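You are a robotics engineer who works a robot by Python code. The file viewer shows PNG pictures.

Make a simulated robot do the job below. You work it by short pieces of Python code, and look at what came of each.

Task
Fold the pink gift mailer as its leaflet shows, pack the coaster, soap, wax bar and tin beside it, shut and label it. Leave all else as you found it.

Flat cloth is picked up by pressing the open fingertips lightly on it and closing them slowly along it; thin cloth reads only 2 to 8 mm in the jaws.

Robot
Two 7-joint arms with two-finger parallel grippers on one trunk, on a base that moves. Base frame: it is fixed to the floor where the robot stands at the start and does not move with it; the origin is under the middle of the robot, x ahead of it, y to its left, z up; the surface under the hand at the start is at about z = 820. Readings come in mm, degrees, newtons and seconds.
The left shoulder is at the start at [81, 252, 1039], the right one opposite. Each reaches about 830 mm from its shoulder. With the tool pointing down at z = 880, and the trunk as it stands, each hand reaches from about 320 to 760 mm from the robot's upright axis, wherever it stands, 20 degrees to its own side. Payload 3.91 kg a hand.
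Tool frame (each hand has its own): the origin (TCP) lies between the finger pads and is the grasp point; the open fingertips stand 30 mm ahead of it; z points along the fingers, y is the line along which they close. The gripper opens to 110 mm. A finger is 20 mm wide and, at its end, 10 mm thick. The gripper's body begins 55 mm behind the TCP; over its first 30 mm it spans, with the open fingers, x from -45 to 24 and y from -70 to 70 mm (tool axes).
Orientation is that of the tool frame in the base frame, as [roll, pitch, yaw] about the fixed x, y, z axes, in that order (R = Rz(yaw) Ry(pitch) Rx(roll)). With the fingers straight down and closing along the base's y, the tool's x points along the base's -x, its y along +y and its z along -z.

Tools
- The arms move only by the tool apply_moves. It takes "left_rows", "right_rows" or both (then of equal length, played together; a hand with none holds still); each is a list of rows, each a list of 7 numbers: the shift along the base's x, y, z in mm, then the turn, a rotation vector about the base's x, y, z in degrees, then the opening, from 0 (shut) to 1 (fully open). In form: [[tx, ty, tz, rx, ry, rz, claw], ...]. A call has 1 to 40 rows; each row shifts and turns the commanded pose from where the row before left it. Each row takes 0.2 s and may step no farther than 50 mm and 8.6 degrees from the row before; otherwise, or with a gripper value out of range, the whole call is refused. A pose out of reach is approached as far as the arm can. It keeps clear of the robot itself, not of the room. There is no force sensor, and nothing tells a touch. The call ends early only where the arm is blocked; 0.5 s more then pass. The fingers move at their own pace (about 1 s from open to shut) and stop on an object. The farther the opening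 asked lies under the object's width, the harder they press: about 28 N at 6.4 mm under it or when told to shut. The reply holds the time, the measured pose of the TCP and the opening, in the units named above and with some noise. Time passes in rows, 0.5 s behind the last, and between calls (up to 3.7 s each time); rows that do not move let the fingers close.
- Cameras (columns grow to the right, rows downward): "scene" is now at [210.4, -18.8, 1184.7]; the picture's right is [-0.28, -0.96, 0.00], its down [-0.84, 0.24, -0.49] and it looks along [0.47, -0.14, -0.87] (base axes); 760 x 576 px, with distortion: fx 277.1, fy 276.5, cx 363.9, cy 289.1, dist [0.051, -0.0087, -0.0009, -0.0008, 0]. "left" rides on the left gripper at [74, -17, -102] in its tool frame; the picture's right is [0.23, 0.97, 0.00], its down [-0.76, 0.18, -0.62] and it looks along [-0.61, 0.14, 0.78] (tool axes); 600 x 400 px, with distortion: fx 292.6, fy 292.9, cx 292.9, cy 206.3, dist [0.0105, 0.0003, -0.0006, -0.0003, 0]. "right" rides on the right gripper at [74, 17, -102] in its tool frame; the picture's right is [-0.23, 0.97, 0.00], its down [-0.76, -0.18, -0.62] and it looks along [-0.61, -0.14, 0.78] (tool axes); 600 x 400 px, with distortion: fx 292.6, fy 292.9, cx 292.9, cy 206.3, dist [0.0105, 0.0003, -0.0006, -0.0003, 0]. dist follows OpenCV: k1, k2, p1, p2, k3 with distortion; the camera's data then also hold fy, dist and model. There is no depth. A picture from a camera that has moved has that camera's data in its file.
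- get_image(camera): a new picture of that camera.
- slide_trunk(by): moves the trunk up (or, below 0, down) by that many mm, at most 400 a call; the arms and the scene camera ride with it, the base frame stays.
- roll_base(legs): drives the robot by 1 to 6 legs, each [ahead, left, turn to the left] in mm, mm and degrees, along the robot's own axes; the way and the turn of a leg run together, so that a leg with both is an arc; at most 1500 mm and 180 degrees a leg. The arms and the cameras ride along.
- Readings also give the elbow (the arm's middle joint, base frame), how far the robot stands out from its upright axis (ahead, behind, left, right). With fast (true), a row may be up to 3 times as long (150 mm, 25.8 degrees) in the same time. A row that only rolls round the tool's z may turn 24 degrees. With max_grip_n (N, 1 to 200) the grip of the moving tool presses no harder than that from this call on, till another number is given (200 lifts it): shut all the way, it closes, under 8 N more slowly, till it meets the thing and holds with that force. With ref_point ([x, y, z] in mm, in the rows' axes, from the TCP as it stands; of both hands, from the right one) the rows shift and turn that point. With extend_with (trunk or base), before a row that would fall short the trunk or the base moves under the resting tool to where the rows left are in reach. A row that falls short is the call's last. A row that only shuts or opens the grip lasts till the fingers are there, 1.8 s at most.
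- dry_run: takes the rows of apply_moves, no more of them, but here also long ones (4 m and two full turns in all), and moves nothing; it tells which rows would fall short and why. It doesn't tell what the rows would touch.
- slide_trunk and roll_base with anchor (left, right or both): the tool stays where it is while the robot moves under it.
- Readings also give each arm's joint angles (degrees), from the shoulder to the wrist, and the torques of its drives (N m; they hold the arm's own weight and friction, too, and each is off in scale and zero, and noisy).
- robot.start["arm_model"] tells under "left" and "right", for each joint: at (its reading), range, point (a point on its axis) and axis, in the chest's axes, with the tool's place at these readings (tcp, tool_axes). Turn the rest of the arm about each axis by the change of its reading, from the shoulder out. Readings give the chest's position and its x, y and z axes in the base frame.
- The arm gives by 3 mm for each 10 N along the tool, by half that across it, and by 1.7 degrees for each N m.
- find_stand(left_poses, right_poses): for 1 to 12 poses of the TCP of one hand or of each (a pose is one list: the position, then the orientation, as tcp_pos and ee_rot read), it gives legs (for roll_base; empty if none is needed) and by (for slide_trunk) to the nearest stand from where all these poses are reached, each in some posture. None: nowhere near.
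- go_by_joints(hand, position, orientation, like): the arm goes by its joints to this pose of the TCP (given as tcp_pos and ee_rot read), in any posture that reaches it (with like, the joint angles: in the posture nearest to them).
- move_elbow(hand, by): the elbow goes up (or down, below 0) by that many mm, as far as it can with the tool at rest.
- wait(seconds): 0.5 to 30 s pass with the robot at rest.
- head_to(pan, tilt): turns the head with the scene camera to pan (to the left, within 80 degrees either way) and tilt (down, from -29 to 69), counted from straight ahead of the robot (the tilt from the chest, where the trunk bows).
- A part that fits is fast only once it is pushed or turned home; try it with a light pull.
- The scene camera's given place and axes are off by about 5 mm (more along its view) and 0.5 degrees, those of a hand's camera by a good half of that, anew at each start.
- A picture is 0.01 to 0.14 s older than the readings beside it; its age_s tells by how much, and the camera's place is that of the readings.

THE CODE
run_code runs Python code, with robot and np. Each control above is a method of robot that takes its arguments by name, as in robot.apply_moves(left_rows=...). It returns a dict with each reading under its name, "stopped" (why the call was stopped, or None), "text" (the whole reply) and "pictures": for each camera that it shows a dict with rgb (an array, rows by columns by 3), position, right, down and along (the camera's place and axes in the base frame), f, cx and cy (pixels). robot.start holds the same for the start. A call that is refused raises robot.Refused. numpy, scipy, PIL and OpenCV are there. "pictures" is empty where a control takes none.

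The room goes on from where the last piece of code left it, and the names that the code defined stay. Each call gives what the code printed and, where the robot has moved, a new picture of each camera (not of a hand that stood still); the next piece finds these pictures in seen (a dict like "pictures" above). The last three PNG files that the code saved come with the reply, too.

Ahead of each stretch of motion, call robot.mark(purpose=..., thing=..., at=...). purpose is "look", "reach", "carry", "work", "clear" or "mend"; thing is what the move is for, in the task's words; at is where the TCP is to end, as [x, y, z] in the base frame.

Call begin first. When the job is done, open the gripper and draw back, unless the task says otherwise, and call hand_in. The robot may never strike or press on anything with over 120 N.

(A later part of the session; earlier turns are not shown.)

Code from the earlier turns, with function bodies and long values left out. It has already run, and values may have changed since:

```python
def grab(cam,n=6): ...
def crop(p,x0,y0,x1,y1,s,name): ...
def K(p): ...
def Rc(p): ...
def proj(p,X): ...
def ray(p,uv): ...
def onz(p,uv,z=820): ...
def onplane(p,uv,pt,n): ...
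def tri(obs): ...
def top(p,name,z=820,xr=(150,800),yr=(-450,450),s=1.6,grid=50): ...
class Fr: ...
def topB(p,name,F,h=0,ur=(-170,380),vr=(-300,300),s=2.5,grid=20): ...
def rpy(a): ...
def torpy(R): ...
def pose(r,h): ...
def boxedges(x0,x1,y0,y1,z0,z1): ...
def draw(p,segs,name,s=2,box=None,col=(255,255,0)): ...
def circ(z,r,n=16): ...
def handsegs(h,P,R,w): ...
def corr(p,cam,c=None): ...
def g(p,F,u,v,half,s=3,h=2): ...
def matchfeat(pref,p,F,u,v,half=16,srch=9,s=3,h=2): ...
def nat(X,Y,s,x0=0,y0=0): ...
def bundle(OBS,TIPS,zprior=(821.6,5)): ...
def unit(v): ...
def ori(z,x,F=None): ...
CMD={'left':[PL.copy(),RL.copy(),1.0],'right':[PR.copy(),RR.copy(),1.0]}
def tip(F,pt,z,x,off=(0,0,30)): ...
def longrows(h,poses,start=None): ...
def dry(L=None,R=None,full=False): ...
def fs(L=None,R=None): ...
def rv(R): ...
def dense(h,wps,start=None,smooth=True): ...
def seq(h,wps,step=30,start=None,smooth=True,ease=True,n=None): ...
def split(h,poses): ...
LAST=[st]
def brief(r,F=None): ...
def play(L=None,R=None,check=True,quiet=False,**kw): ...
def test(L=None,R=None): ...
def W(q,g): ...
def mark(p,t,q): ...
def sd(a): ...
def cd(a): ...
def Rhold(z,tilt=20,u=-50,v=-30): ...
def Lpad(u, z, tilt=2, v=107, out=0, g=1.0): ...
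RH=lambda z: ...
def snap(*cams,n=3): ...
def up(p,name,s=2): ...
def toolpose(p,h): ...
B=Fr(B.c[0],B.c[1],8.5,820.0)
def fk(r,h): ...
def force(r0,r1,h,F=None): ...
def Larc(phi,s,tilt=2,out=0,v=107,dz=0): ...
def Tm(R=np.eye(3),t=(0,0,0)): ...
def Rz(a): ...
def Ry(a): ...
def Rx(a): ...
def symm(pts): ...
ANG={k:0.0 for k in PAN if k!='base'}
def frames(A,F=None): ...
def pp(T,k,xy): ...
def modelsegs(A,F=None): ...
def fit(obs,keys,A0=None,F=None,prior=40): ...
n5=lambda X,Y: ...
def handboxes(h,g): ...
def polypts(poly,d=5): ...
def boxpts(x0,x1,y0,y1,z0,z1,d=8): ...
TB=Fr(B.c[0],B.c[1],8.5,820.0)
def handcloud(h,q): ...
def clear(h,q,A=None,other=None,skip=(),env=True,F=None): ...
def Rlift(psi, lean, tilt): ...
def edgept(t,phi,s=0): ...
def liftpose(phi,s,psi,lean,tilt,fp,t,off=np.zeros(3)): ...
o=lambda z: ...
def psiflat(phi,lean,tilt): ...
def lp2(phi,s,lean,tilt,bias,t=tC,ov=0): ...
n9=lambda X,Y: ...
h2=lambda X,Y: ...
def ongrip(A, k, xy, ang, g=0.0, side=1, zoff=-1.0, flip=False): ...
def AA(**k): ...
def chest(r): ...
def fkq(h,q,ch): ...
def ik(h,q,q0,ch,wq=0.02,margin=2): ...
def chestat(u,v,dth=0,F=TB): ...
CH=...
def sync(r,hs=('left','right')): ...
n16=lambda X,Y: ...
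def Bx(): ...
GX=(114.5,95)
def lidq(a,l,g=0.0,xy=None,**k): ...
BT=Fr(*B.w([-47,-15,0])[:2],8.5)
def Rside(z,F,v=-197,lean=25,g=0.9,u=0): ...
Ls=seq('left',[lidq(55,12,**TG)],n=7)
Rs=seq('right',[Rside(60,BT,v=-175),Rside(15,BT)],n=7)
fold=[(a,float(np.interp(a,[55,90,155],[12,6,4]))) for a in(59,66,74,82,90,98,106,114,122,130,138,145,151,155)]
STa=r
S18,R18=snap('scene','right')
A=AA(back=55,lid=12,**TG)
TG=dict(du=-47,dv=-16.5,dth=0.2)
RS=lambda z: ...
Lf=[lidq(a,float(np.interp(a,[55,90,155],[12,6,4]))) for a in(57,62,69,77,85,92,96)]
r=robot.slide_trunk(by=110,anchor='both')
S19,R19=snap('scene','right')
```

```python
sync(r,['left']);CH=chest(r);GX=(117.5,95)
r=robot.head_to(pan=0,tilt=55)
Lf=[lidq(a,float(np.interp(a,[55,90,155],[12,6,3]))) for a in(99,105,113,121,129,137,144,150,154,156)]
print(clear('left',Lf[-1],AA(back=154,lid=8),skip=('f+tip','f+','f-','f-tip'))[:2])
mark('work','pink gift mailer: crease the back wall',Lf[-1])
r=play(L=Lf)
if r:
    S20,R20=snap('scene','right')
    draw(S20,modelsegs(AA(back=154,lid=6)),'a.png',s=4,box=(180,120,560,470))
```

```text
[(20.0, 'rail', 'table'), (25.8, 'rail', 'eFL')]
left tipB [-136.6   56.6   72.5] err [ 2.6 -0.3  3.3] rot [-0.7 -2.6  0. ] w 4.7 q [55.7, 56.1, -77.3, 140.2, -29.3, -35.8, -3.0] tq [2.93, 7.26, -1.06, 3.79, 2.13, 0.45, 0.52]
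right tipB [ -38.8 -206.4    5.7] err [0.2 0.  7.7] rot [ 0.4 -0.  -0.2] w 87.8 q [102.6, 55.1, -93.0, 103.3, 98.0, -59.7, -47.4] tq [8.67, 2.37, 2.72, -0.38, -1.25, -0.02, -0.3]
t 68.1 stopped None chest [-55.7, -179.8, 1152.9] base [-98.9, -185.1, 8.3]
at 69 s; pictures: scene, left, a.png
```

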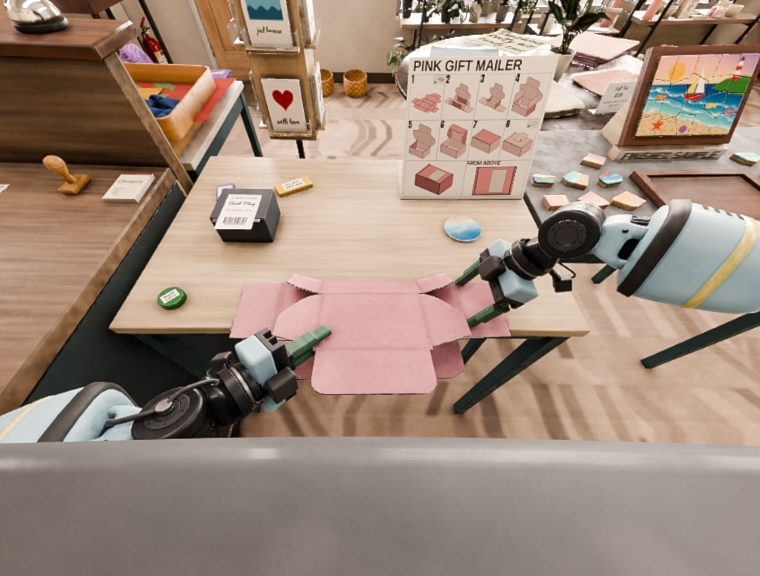

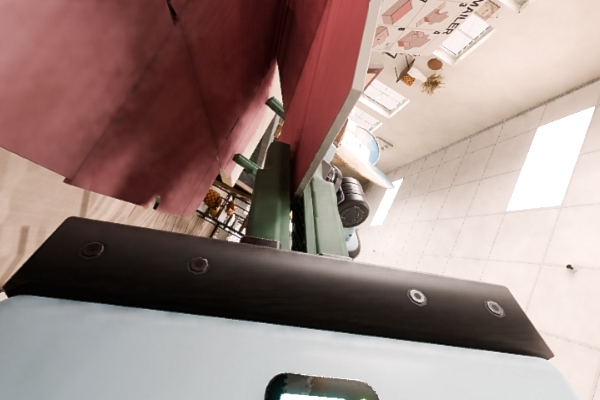

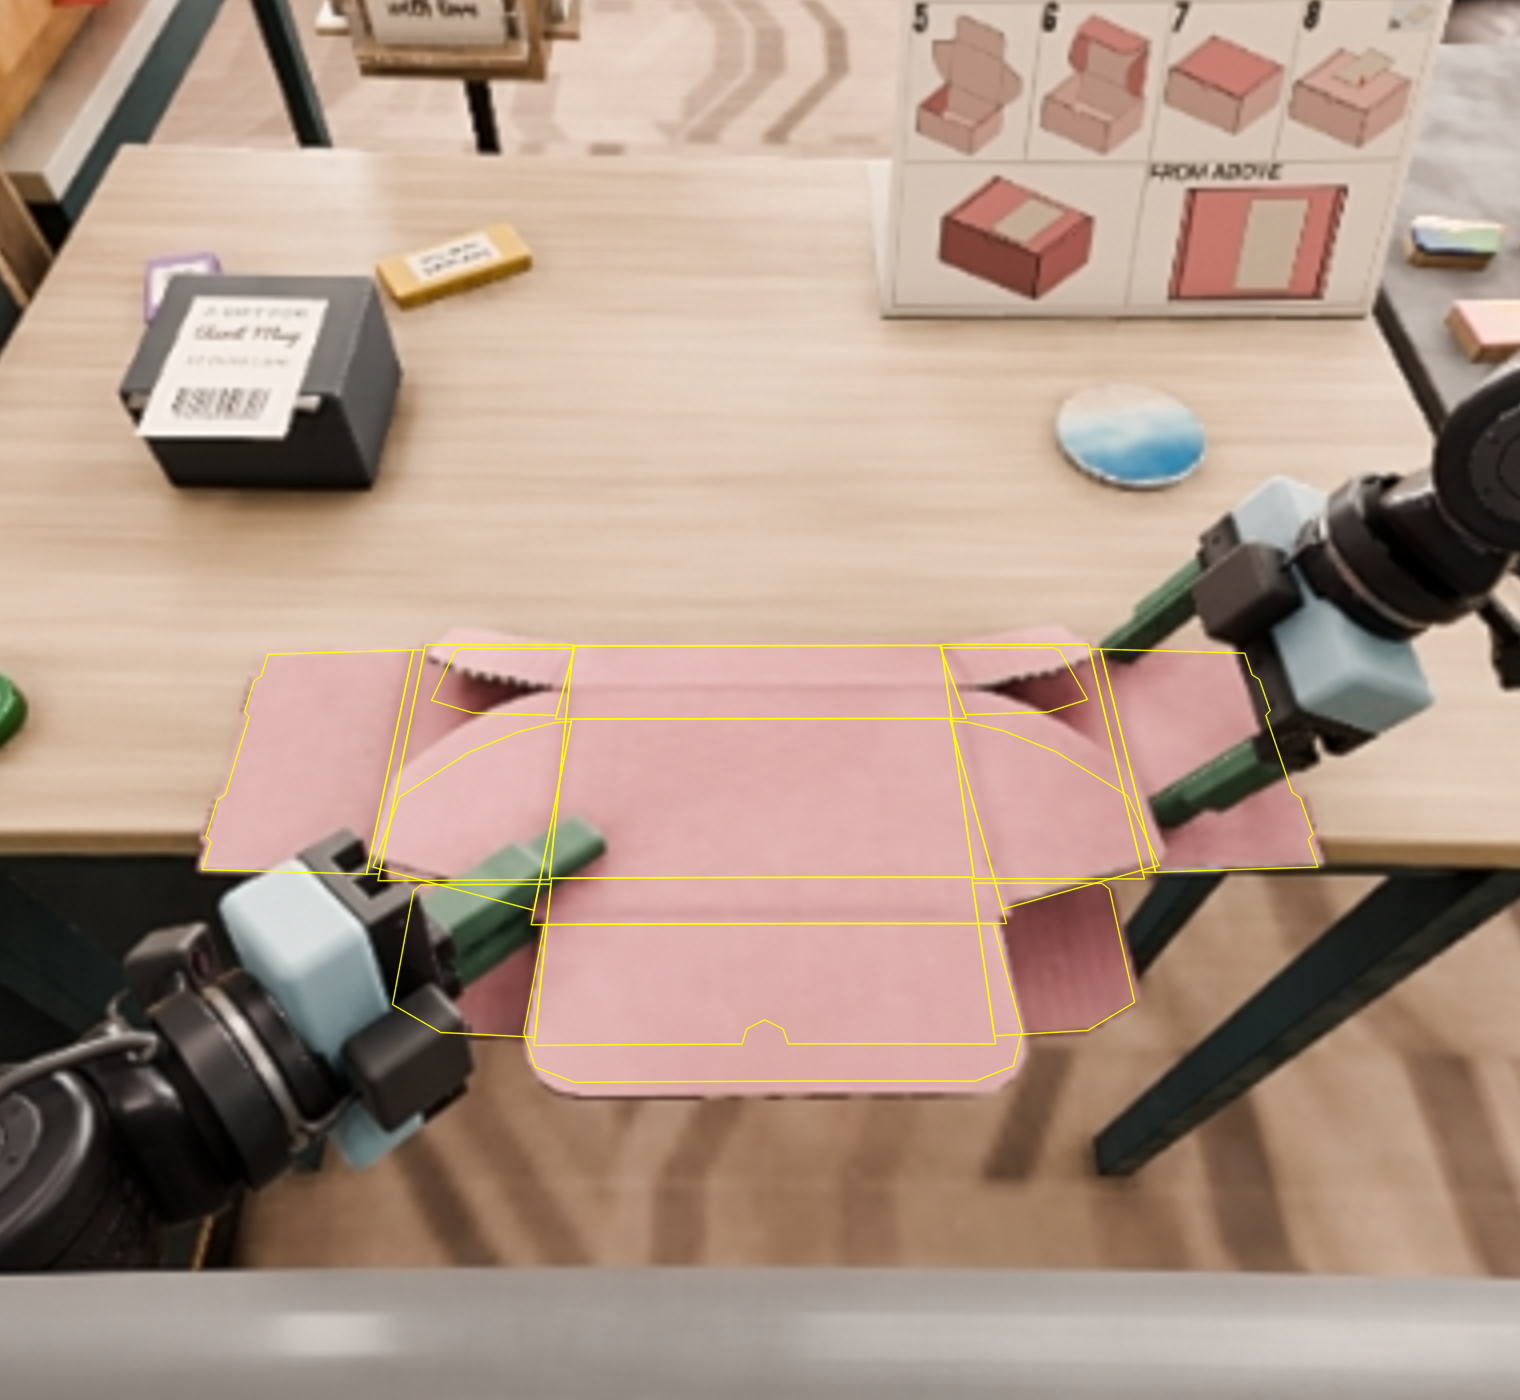

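```python
n20=lambda X,Y: nat(X,Y,4,180,120)
L20,=snap('left')
obs=[(S20,'back',(78.5,100),n20(553,688)),(S20,'back',(78.5,-100),n20(974,688)),(S20,'lid',(133,-92),n20(1006,916)),(S20,'lid',(133,92),n20(533,916)),(S20,'tuck',(70,0),n20(775,1094)),(S20,'eBL',(64,-60),n20(427,657)),(S20,'eBR',(64,60),n20(1094,657)),(S20,'eBL',(61,-3),n20(456,627)),(S20,'eBR',(61,3),n20(1058,626)),(S20,'wR',(69,101),n20(1165,856))]
A=fit(obs,['back','lid','eBL','eBR'],AA(back=140,lid=25))
draw(S20,modelsegs(A),'a.png',s=6,box=(240,250,520,410));draw(L20,modelsegs(A),'b.png',s=2);draw(R20,modelsegs(A),'c.png',s=2)
```

```text
{'back': 142.5, 'lid': 24.9, 'eBL': -9.9, 'eBR': -9.7} res [[-0.1, 0.2], [-1.4, 0.1], [-0.8, 0.5], [-0.0, 0.8], [-0.4, -1.5], [0.4, -0.1], [-0.9, -0.3], [1.4, 0.3], [-1.5, 0.5], [-2.1, -0.5]]
at 71 s; pictures: a.png, b.png, c.png
```

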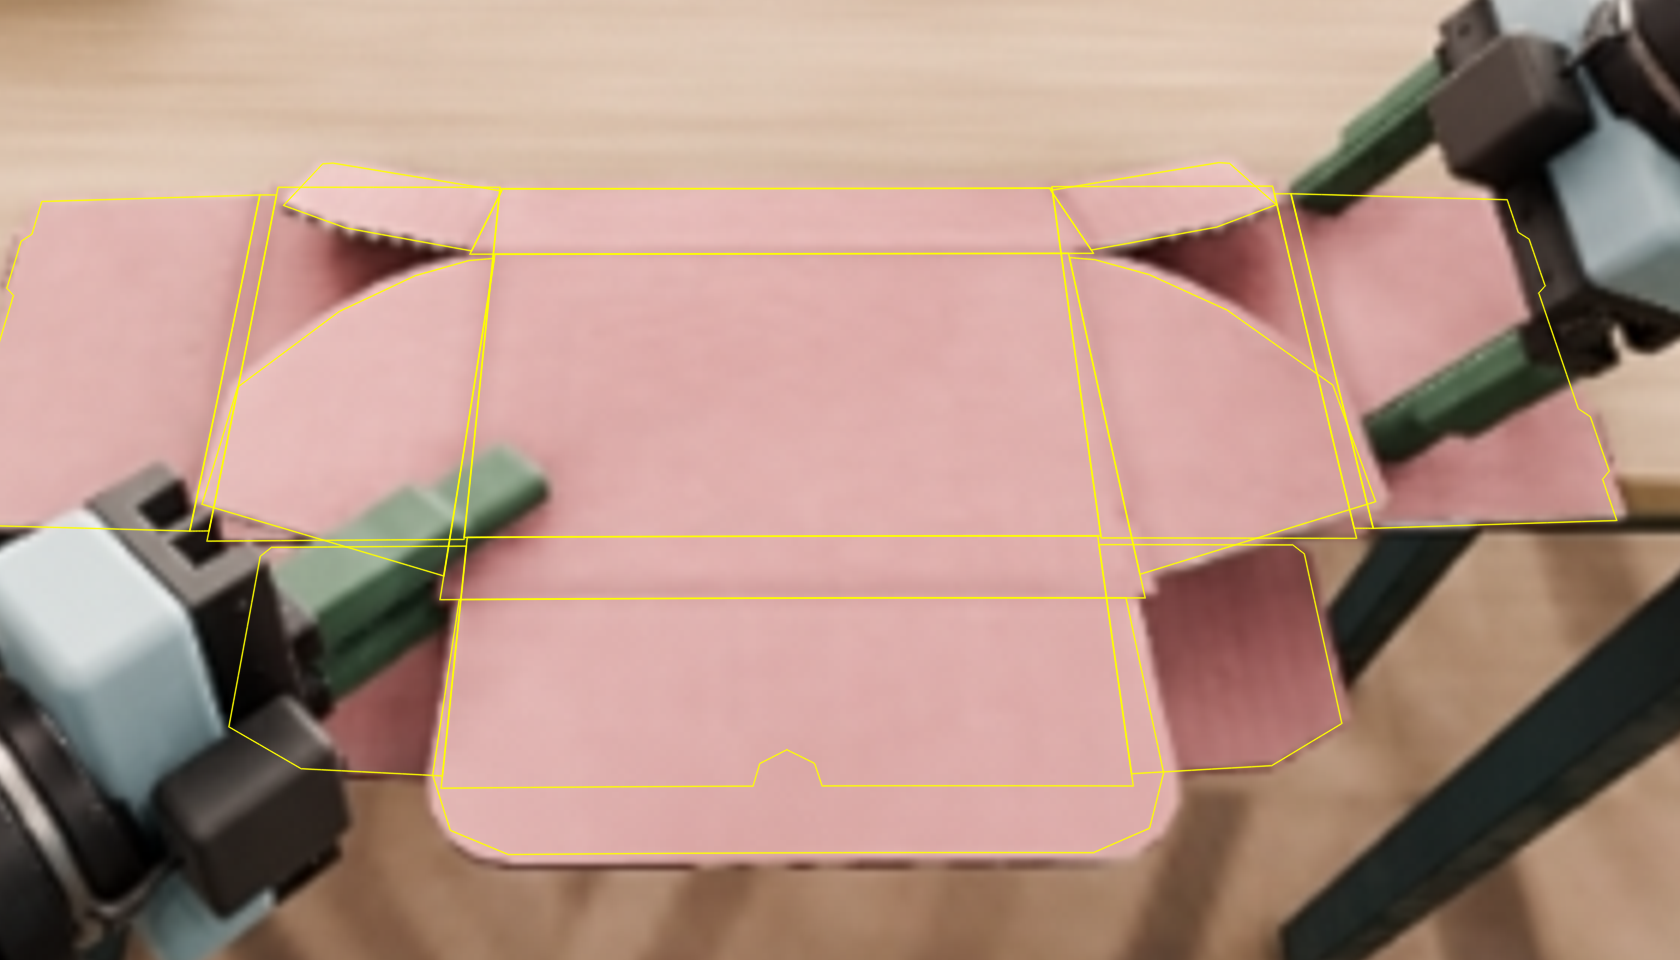

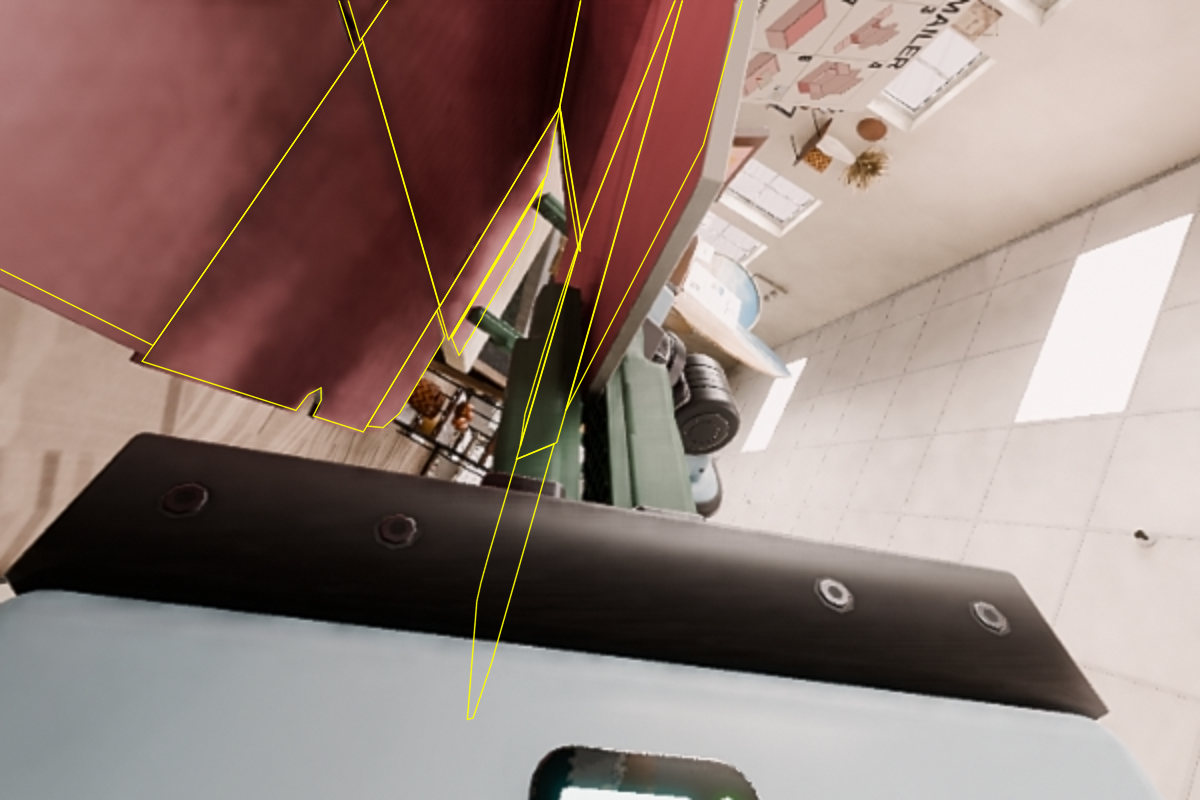

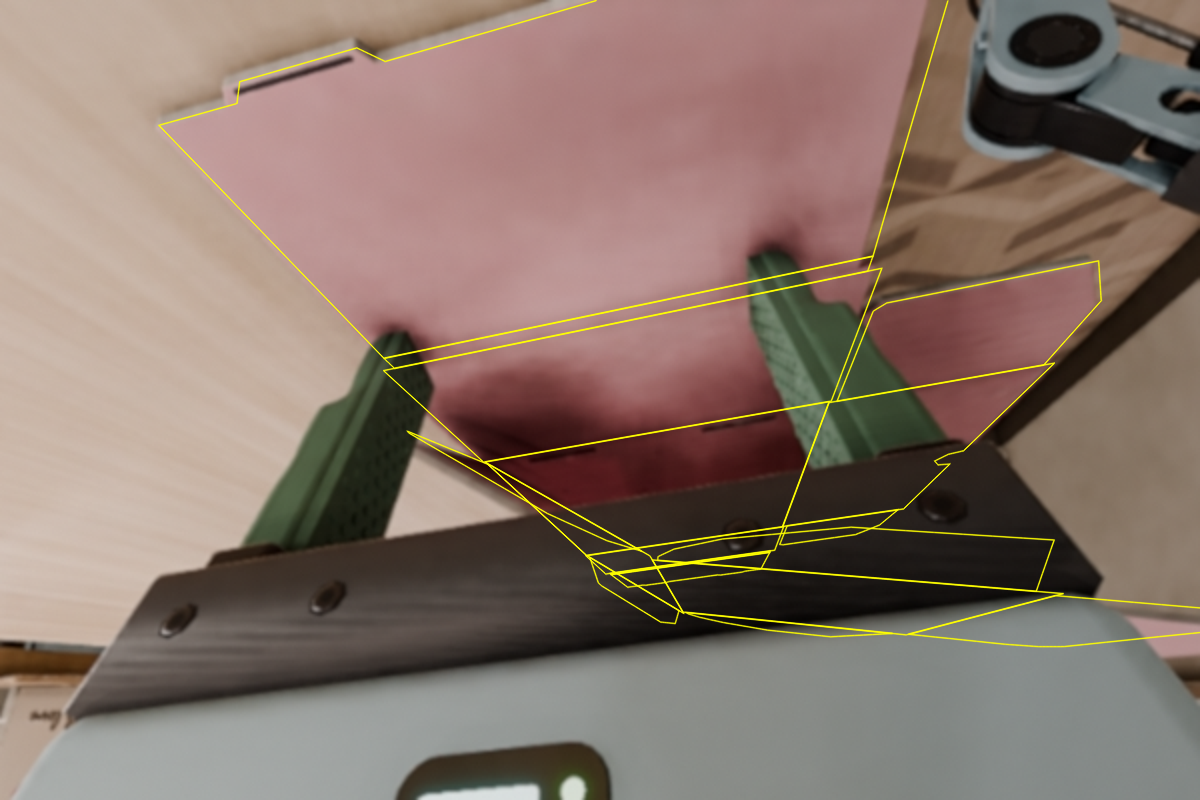

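```python
robot.wait(seconds=3)
Lf=[lidq(a,l) for a,l in((153,3),(147,4),(139,4),(131,4),(123,4),(115,4),(107,4),(99,4),(91,4),(85,4),(82,4))]
q=Lf[-1];Lf+=[W(q,0.3),W(q,0.7),W(q,1.0)]
mark('clear','pink gift mailer: let the back wall come upright',Lf[-1])
r=play(L=Lf)
S21,L21=snap('scene','left')
A=AA(back=85,lid=4)
draw(S21,modelsegs(A),'a.png',s=4,box=(180,120,560,470));draw(L21,modelsegs(A),'b.png',s=2)
```

```text
left tipB [ 41.1  55.  174.9] err [ 1.6 -2.5 -0.5] rot [-0.1  0.1 -0.4] w 110.0 q [108.7, 35.0, -78.0, 83.5, 117.5, -66.4, -46.1] tq [20.13, 1.02, 9.11, 1.41, 0.64, 0.6, 0.08]
right tipB [ -39.6 -207.     6.5] err [-0.7 -0.4  8.5] rot [ 0.3 -0.  -0.4] w 87.8 q [102.6, 55.1, -93.0, 103.2, 97.9, -59.6, -47.1] tq [8.57, 2.0, 2.54, -0.12, -1.05, -0.32, -0.47]
t 77.5 stopped None chest [-55.7, -179.6, 1153.3] base [-98.9, -185.1, 8.3]
at 78 s; pictures: scene, left, a.png, b.png
```

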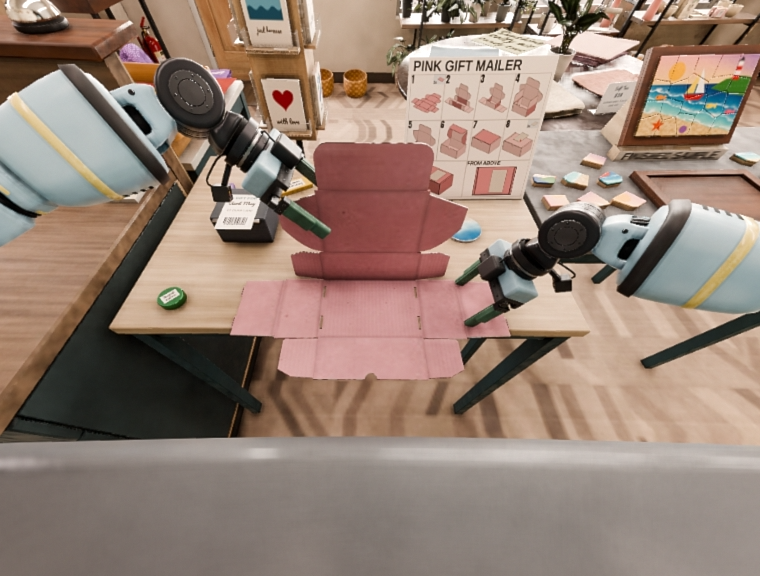

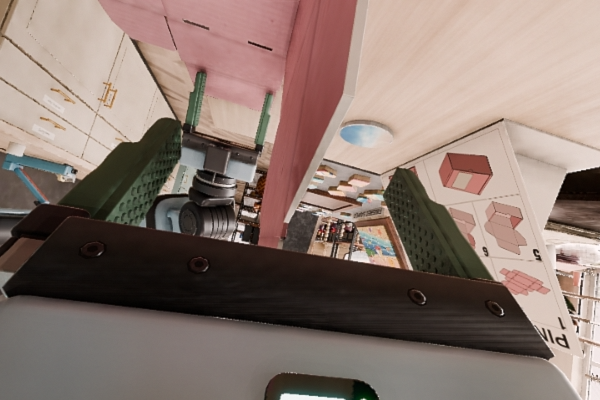

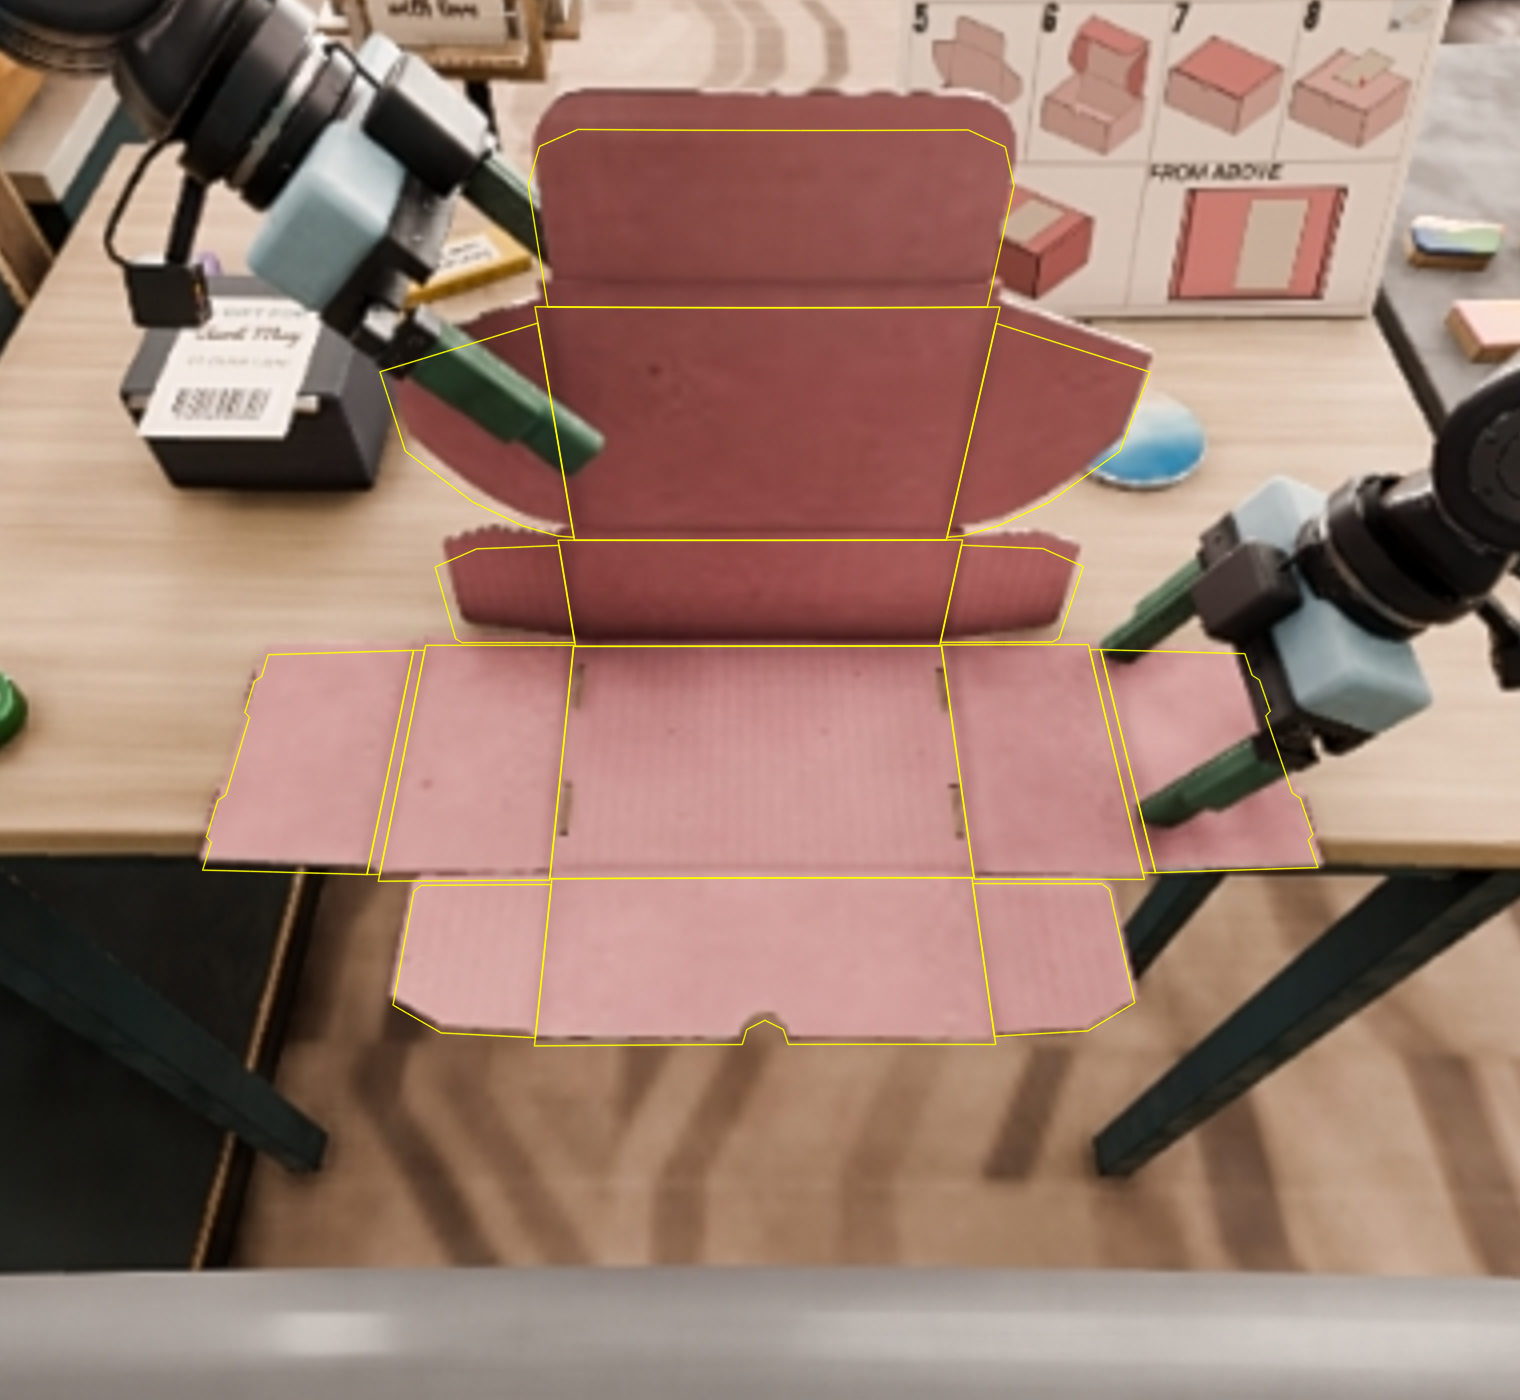

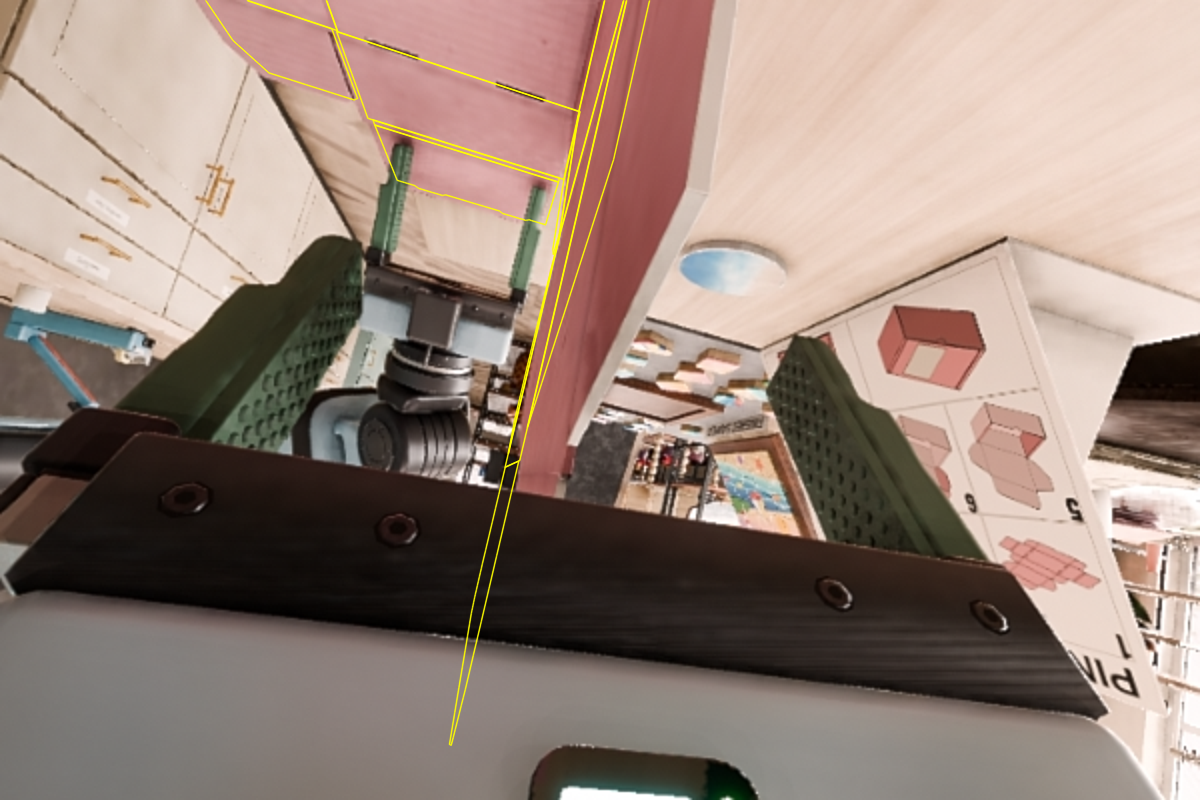

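```python
obs=[(S21,'back',(78.5,100),n20(560,529)),(S21,'back',(78.5,-100),n20(962,529)),(S21,'lid',(133,-92),n20(1001,282)),(S21,'lid',(133,92),n20(538,282)),(S21,'eBL',(64,-60),n20(444,543)),(S21,'eBR',(64,60),n20(1080,546)),
(S21,'base',(36.5,96),n20(581,687)),(S21,'base',(-36.5,96),n20(566,808)),(S21,'base',(36.5,-96),n20(942,690)),(S21,'base',(-36.5,-96),n20(956,811)),(S21,'iL',(77,63.5),n20(200,860)),(S21,'iR',(77,-63.5),n20(1323,866)),(S21,'front',(78.5,-100),n20(535,1037)),(S21,'front',(78.5,100),n20(997,1039))]
A=fit(obs,['back','lid','eBL','eBR','du','dv','dth'],AA(back=82,lid=4));ANG.update(A)
c=B.w([ANG['du'],ANG['dv'],0]);B=Fr(c[0],c[1],B.th+ANG['dth']);ANG.update(du=0,dv=0,dth=0);print(B.c,B.th,TB.l(B.c))
def LholdV(z,u=25,v=48,g=0.6,t=7): return W(tip(B,(u,v,z),(sd(t),0,-cd(t)),(-1,0,0),off=(9.2,0,30)),g)
q=CMD['left'];w1=(q[0]-q[1][:,2]*62+B.R@[0,8,0],q[1],1.0)
w2=W(tip(B,(5,150,205),(0.05,-0.45,-1),(-0.7,1,0)),0.8)
w3=LholdV(110,u=10,v=65);w4=LholdV(14)
Ls=seq('left',[w1,w2,w3,w4],step=36)
for q in Ls: print(np.round(B.l(q[0])).astype(int),clear('left',q,ANG,other=CMD['right'])[:2])
test(L=Ls)
def Rfront(gam,rc=64,v=-68,g=0.0):
    tau=np.interp(gam,[0,60,140],[35,28,15]);ln=np.interp(gam,[0,100],[5,20])
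    R=B.R@Rx(ln)@ori((sd(tau),0,-cd(tau)),(0,-1,0));sy=np.sign(R[:,1]@B.R[:,0])
    T=frames(AA(front=gam))['front'];Pw=T[:3,:3]@[rc,-v,-1.6]+T[:3,3]
    return (Pw-R@np.array([0,sy*8.5,29.5]),R,g)
for gam in(-25,0,30,60,90,120,140):
    q=Rfront(gam);print(gam,np.round(B.l(q[0])).astype(int),clear('right',q,AA(front=max(gam,0)),other=LholdV(0),skip=('table',))[:4],ik('right',q,r['right_joint angles'],CH))
print(clear('left',LholdV(1),AA(front=142),skip=('table','base'))[:3])
```

```text
{'back': 81.8, 'lid': 3.3, 'eBL': -8.8, 'eBR': -8.3, 'du': -43.9, 'dv': -17.5, 'dth': -0.2} res [[0.5, -0.2], [0.3, 0.2], [-0.9, 0.4], [1.2, -0.1], [0.2, 0.1], [-0.4, 0.2], [-0.2, 0.6], [0.5, 0.6], [-0.5, 0.2], [-0.1, 0.2], [1.6, 0.1], [-1.3, -0.4], [-0.0, -0.1], [-0.6, -0.2]]
[ 380.37028062 -131.42462588  820.        ] 8.335106371624338 [-43.87468188 -17.45747388   0.        ]
[ 86 109 207] [(43.9, 'rail', 'tuck'), (45.0, 'plug', 'tuck')]
[ 88 135 229] [(51.0, 'f+tip', 'wL'), (52.6, 'f+tip', 'lid')]
[ 87 149 240] [(52.1, 'f+tip', 'wL'), (57.9, 'f+tip', 'lid')]
[ 75 151 240] [(39.2, 'f+tip', 'wL'), (53.2, 'f+tip', 'lid')]
[ 56 154 239] [(22.2, 'f+tip', 'wL'), (43.5, 'f+', 'wL')]
[ 34 158 237] [(18.2, 'f+tip', 'wL'), (42.8, 'f+', 'wL')]
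[ 16 160 235] [(28.1, 'f+tip', 'wL'), (48.0, 'f+', 'wL')]
[  5 162 233] [(38.4, 'f+tip', 'wL'), (54.0, 'f+', 'wL')]
[  4 161 230] [(42.4, 'f+tip', 'wL'), (56.9, 'f+', 'wL')]
[  4 154 225] [(43.5, 'f+tip', 'wL'), (56.0, 'f+', 'wL')]
[  5 142 217] [(44.2, 'f+tip', 'wL'), (52.7, 'f+', 'wL')]
[  6 127 207] [(46.5, 'f+tip', 'wL'), (50.1, 'f+', 'wL')]
[  7 110 195] [(49.0, 'f+tip', 'wL'), (51.3, 'f+', 'wL')]
[  9  94 181] [(51.2, 'f+tip', 'wL'), (52.3, 'plug', 'tuck')]
[ 11  79 165] [(45.8, 'plug', 'tuck'), (50.0, 'plug', 'lid')]
[ 14  68 147] [(41.3, 'plug', 'tuck'), (41.5, 'plug', 'lid')]
[ 18  60 124] [(36.0, 'plug', 'lid'), (37.3, 'plug', 'wL')]
[24 54 90] [(27.6, 'plug', 'lid'), (32.0, 'plug', 'wL')]
[28 50 59] [(20.4, 'plug', 'lid'), (26.7, 'f+tip', 'base')]
[30 48 45] [(12.3, 'f+tip', 'base'), (12.3, 'f-tip', 'base')]
20 every row is in reach
-25 [-151  -70   -8] [(-38.7, 'f+tip', 'table'), (-33.0, 'f-tip', 'table'), (-21.9, 'f+', 'table'), (-12.7, 'f-', 'table')] (array([  79.2,   30.7, -100.7,  138. ,   12.2, -100.4,   15.4]), 0.0)
0 [-157  -70   19] [(-11.9, 'f+tip', 'table'), (-6.1, 'f-tip', 'table'), (-3.5, 'f-tip', 'front'), (-2.8, 'f+tip', 'front')] (array([  82.4,   29.6, -100. ,  142. ,   16.2, -104.7,   17.3]), 0.0)
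30 [-148  -71   53] [(-4.2, 'f-tip', 'front'), (2.2, 'f+tip', 'front'), (9.2, 'f-', 'front'), (10.1, 'f+', 'front')] (array([  87.4,   30.8,  -93.2,  142. ,   29.8, -101. ,   17.7]), 13.6)
60 [-124  -73   78] [(-1.2, 'f-tip', 'front'), (7.0, 'f-', 'front'), (8.6, 'f+tip', 'front'), (13.2, 'f+', 'front')] (array([ 92.5,  36.8, -88.4, 142. ,  39.7, -91. ,  15.3]), 7.9)
90 [-90 -76  88] [(0.1, 'f-tip', 'front'), (7.6, 'f-', 'front'), (9.2, 'f+tip', 'front'), (17.1, 'f-', 'eFR')] (array([ 96.6,  42.4, -86.5, 138. ,  48.4, -78.6,  10.1]), 0.0)
120 [-56 -77  82] [(-0.4, 'f-tip', 'front'), (5.8, 'f+tip', 'front'), (12.6, 'f-', 'front'), (18.9, 'f-', 'eFR')] (array([100. ,  43.1, -87.9, 129.2,  57.7, -70.2,   2.2]), 0.0)
140 [-37 -77  69] [(-0.3, 'f-tip', 'front'), (2.9, 'f+tip', 'front'), (16.6, 'f-', 'front'), (20.4, 'f-tip', 'eFR')] (array([101.2,  42.2, -89.7, 123. ,  62.9, -66.5,  -3.3]), 0.0)
[(0.9, 'f+tip', 'table'), (0.9, 'f-tip', 'table'), (10.0, 'f+tip', 'oL')]
at 78 s; pictures: scene
```

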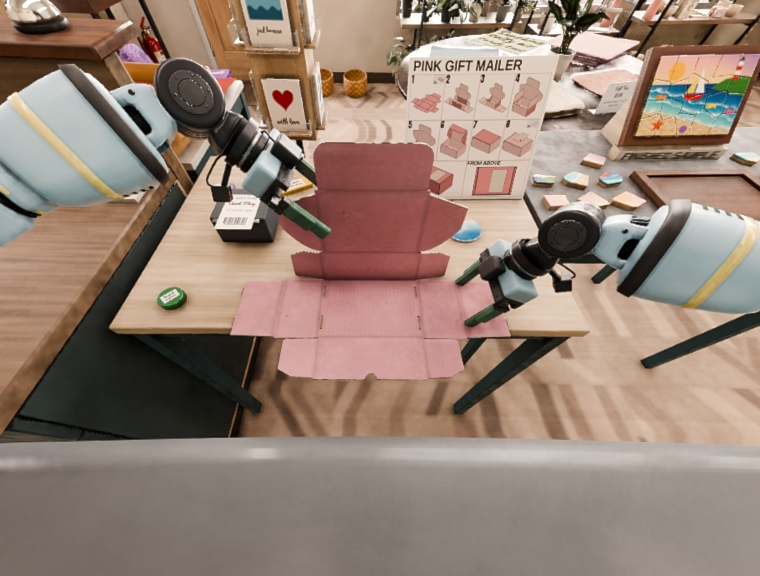

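```python
def Rfront(gam,v=-62,g=0.0,back=0):
    tau=np.interp(gam,[0,30,70,140],[28,20,16,15]);ln=np.interp(gam,[45,110],[0,20])
    R=B.R@Rx(ln)@ori((sd(tau),0,-cd(tau)),(0,-1,0));sy=np.sign(R[:,1]@B.R[:,0])
    T=frames(AA(front=gam))['front']
    if gam+tau<90: pl,fp=[78.5+back,-v,-2.2],[0,sy*9.5,15]
    else: pl,fp=[64+back,-v,-2.2],[0,sy*8.5,29.5]
    return (T[:3,:3]@pl+T[:3,3]-R@np.array(fp),R,g)
for gam in(-15,0,30,60,90,120,140):
    q=Rfront(gam);print(gam,np.round(B.l(q[0])).astype(int),clear('right',q,AA(front=max(gam,0)),other=LholdV(0),skip=('table','front','f+tip','f-tip'))[:2],ik('right',q,r['right_joint angles'],CH))
w1=(CMD['left'][0]-CMD['left'][1][:,2]*48+B.R@[0,8,0],CMD['left'][1],1.0)
Ls=seq('left',[w1,w2,w3,LholdV(16)],step=38);Ls+=seq('left',[LholdV(-4.5)],start=Ls[-1],n=4)
print(min(clear('left',q,ANG,other=CMD['right'],skip=('table','base','oL'))[0] for q in Ls))
mark('reach','pink gift mailer: hold the floor',Ls[-1])
r=play(L=Ls)
S22,L22=snap('scene','left')
draw(S22,modelsegs(ANG),'a.png',s=4,box=(180,120,560,420));draw(L22,modelsegs(ANG),'b.png',s=2)
```

```text
-15 [-160  -62  -12] [(-24.0, 'f+', 'table'), (-16.5, 'f-', 'table')] (array([  84.5,   26. , -102.3,  135.5,   25.4, -102.5,   18.1]), 0.0)
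0 [-163  -62    8] [(-3.7, 'f+', 'table'), (3.8, 'f-', 'table')] (array([  87.1,   25.3, -101.4,  138.1,   28.9, -104.8,   19.8]), 0.0)
30 [-152  -62   50] [(29.3, 'f-', 'eFR'), (32.2, 'f+', 'eFR')] (array([ 99. ,  25.9, -97.8, 138.1,  50.1, -98.9,  21.4]), 0.0)
60 [-124  -63   80] [(28.8, 'f-', 'eFR'), (31.7, 'f+', 'eFR')] (array([105.2,  30.7, -94.3, 135.9,  59.1, -90.1,  16.4]), 0.0)
90 [-88 -68  91] [(24.0, 'f-', 'eFR'), (28.9, 'f+', 'eFR')] (array([104.5,  38.4, -90.3, 132.5,  61.5, -78.3,   7.7]), 0.0)
120 [-55 -71  83] [(23.3, 'f-', 'eFR'), (30.8, 'f+', 'eFR')] (array([102. ,  41.9, -88.9, 127.1,  62.4, -69.1,   0.6]), 0.0)
140 [-38 -71  69] [(25.7, 'f-', 'eFR'), (31.6, 'f+', 'eFR')] (array([101.3,  41.1, -89.7, 122.8,  62.6, -66.9,  -2.5]), 0.0)
(-4.6, 'f+tip', 'table')
left tipB [34.9 47.6  3. ] err [ 0.6 -0.4  6.4] rot [-0.1 -0.3  0.1] w 66.0 q [115.4, 14.3, -108.2, 90.2, 82.3, -70.1, 78.4] tq [11.2, -2.05, 4.52, -0.21, -0.07, 1.07, 0.03]
right tipB [   4.8 -189.4    6.5] err [-0.7 -0.4  8.5] rot [ 0.4 -0.1 -0.3] w 87.8 q [101.9, 54.8, -93.2, 102.5, 97.9, -59.3, -47.6] tq [7.86, 1.31, 2.3, 0.63, -0.56, -0.57, -0.45]
t 82.3 stopped None chest [-57.8, -180.0, 1156.7] base [-98.9, -185.0, 8.3]
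at 82 s; pictures: scene, left, a.png, b.png
```

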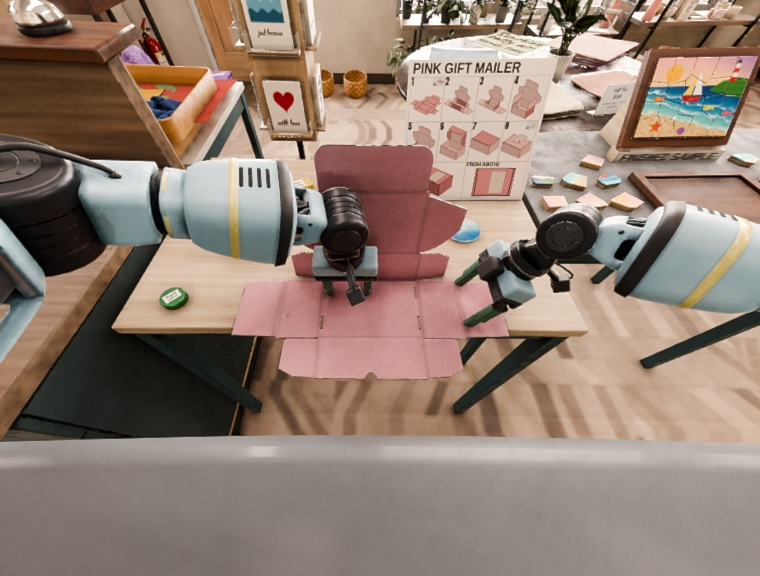

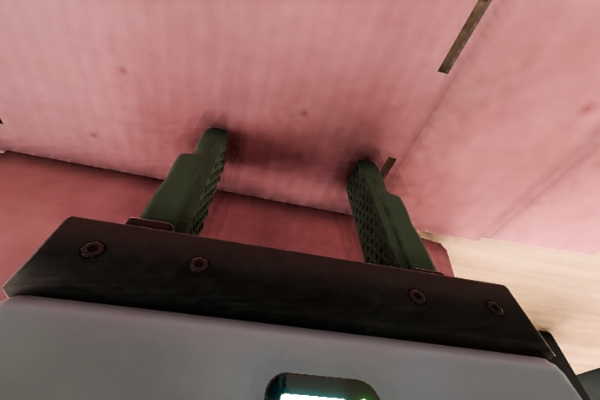

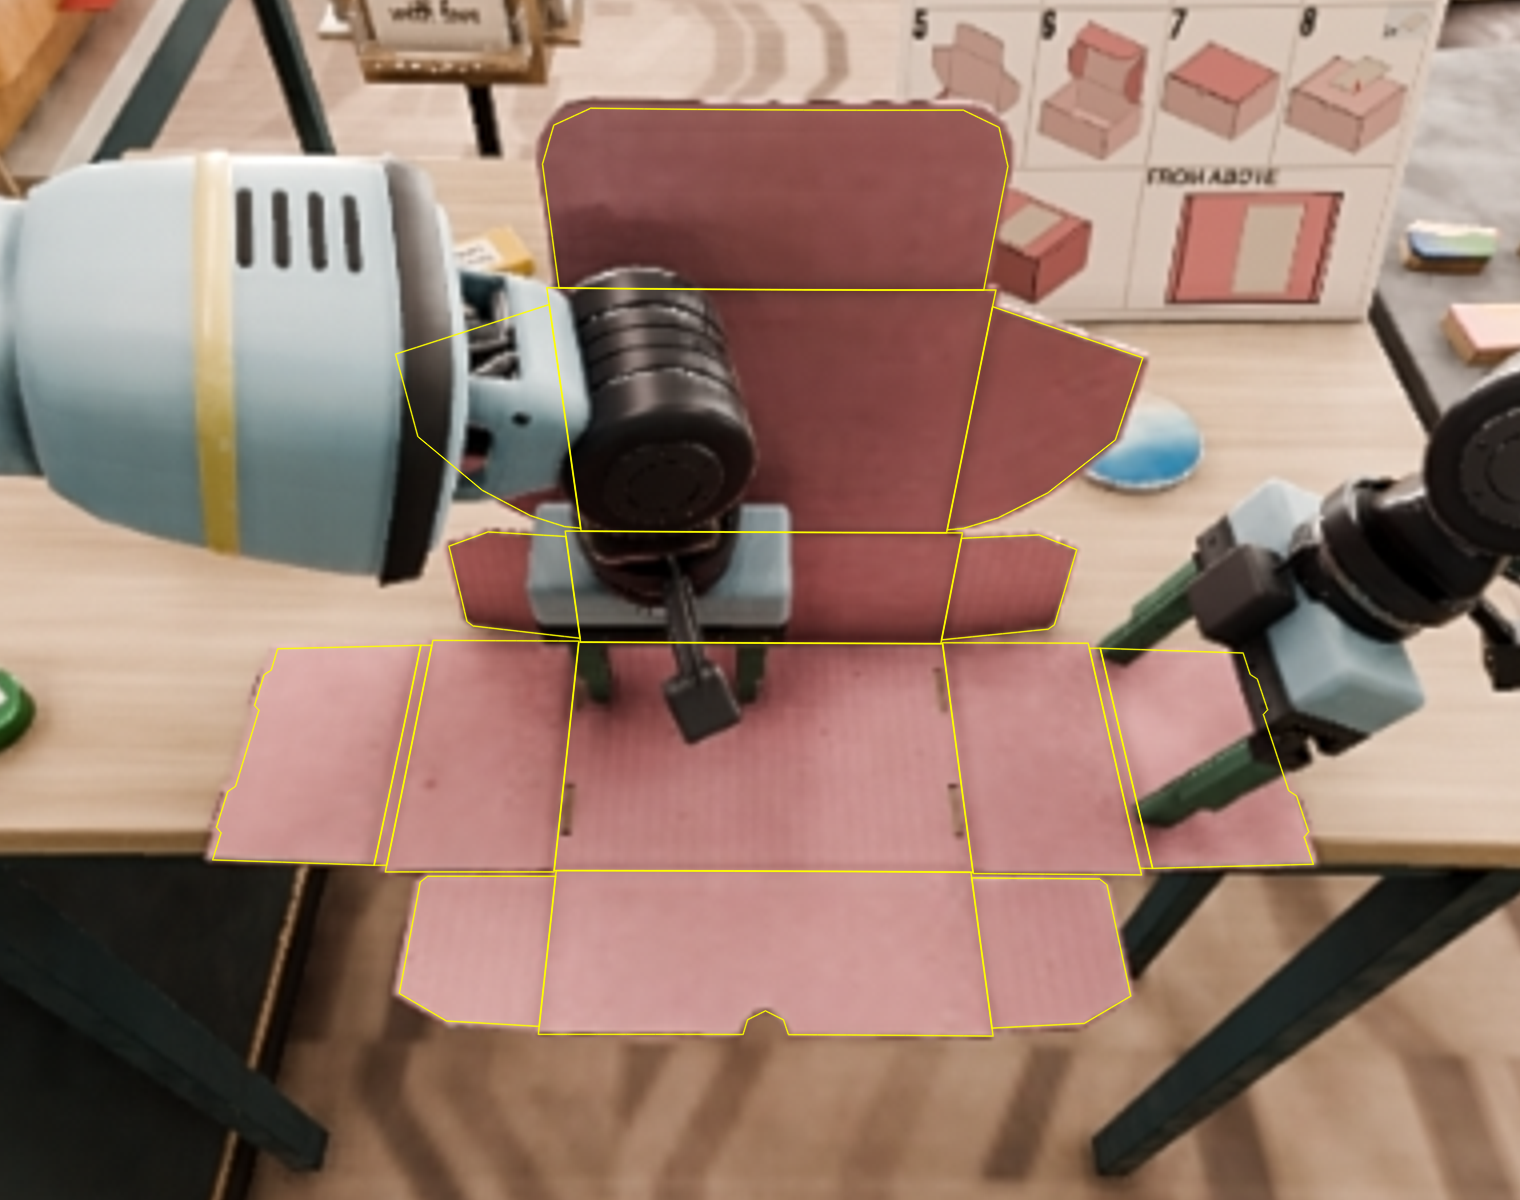

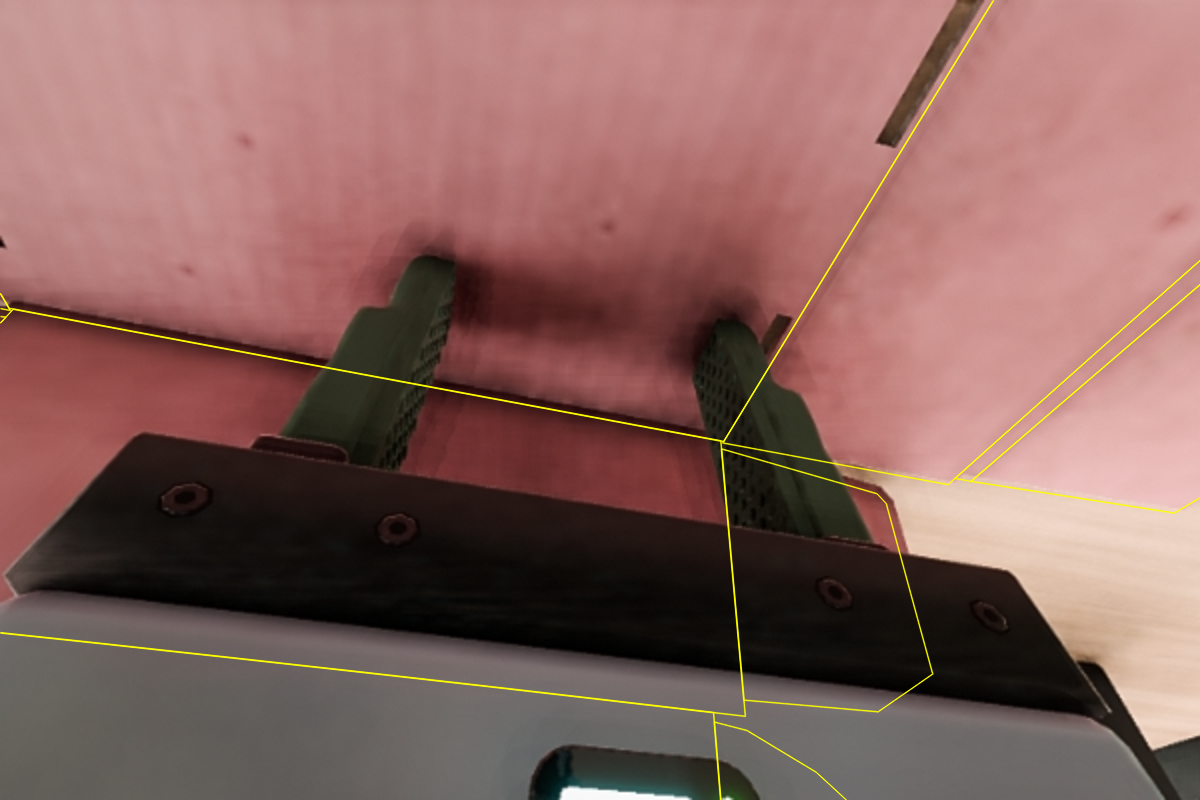

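```python
q=CMD['right']
a1=(q[0]+B.R@[-15,-5,45],q[1],0.7)
qf=Rfront(-8,back=14);a2=(qf[0]+B.R@[0,-25,62],qf[1],0.0)
Rs=seq('right',[a1,a2,qf],step=36)
for q in Rs: print(np.round(B.l(q[0])).astype(int),clear('right',q,ANG,other=CMD['left'],skip=('table',))[:1],end=';')
mark('reach','pink gift mailer: front wall',qf)
r=play(R=Rs)
R23,=snap('right');draw(R23,modelsegs(ANG),'b.png',s=2)
```

```text
[   2 -204   40] [(7.0, 'f-tip', 'iR')];[  -6 -207   67] [(34.2, 'f+tip', 'iR')];[ -24 -202   70] [(34.2, 'f+tip', 'iR')];[ -56 -185   69] [(32.6, 'f+tip', 'table')];[ -94 -162   68] [(28.5, 'f+tip', 'eFR')];[-131 -135   65] [(26.8, 'f+tip', 'eFR')];[-161 -110   62] [(27.0, 'f+tip', 'table')];[-175  -90   58] [(26.2, 'f+tip', 'table')];[-177  -76   40] [(8.5, 'f+tip', 'table')];[-176  -66   10] [(-21.4, 'f+tip', 'table')];[-176  -62   -5] [(-35.9, 'f+tip', 'table')];NOT RUN: right hand would fall short: row 7, 8 (row 7: joint 4 at its end (1 is at the shoulder); short by 40.0 mm and 6.0 degrees; another posture of the arm reaches the last pose; with extend_with the robot looks for a place from which the rows are in reach)
at 82 s; pictures: scene, b.png
```

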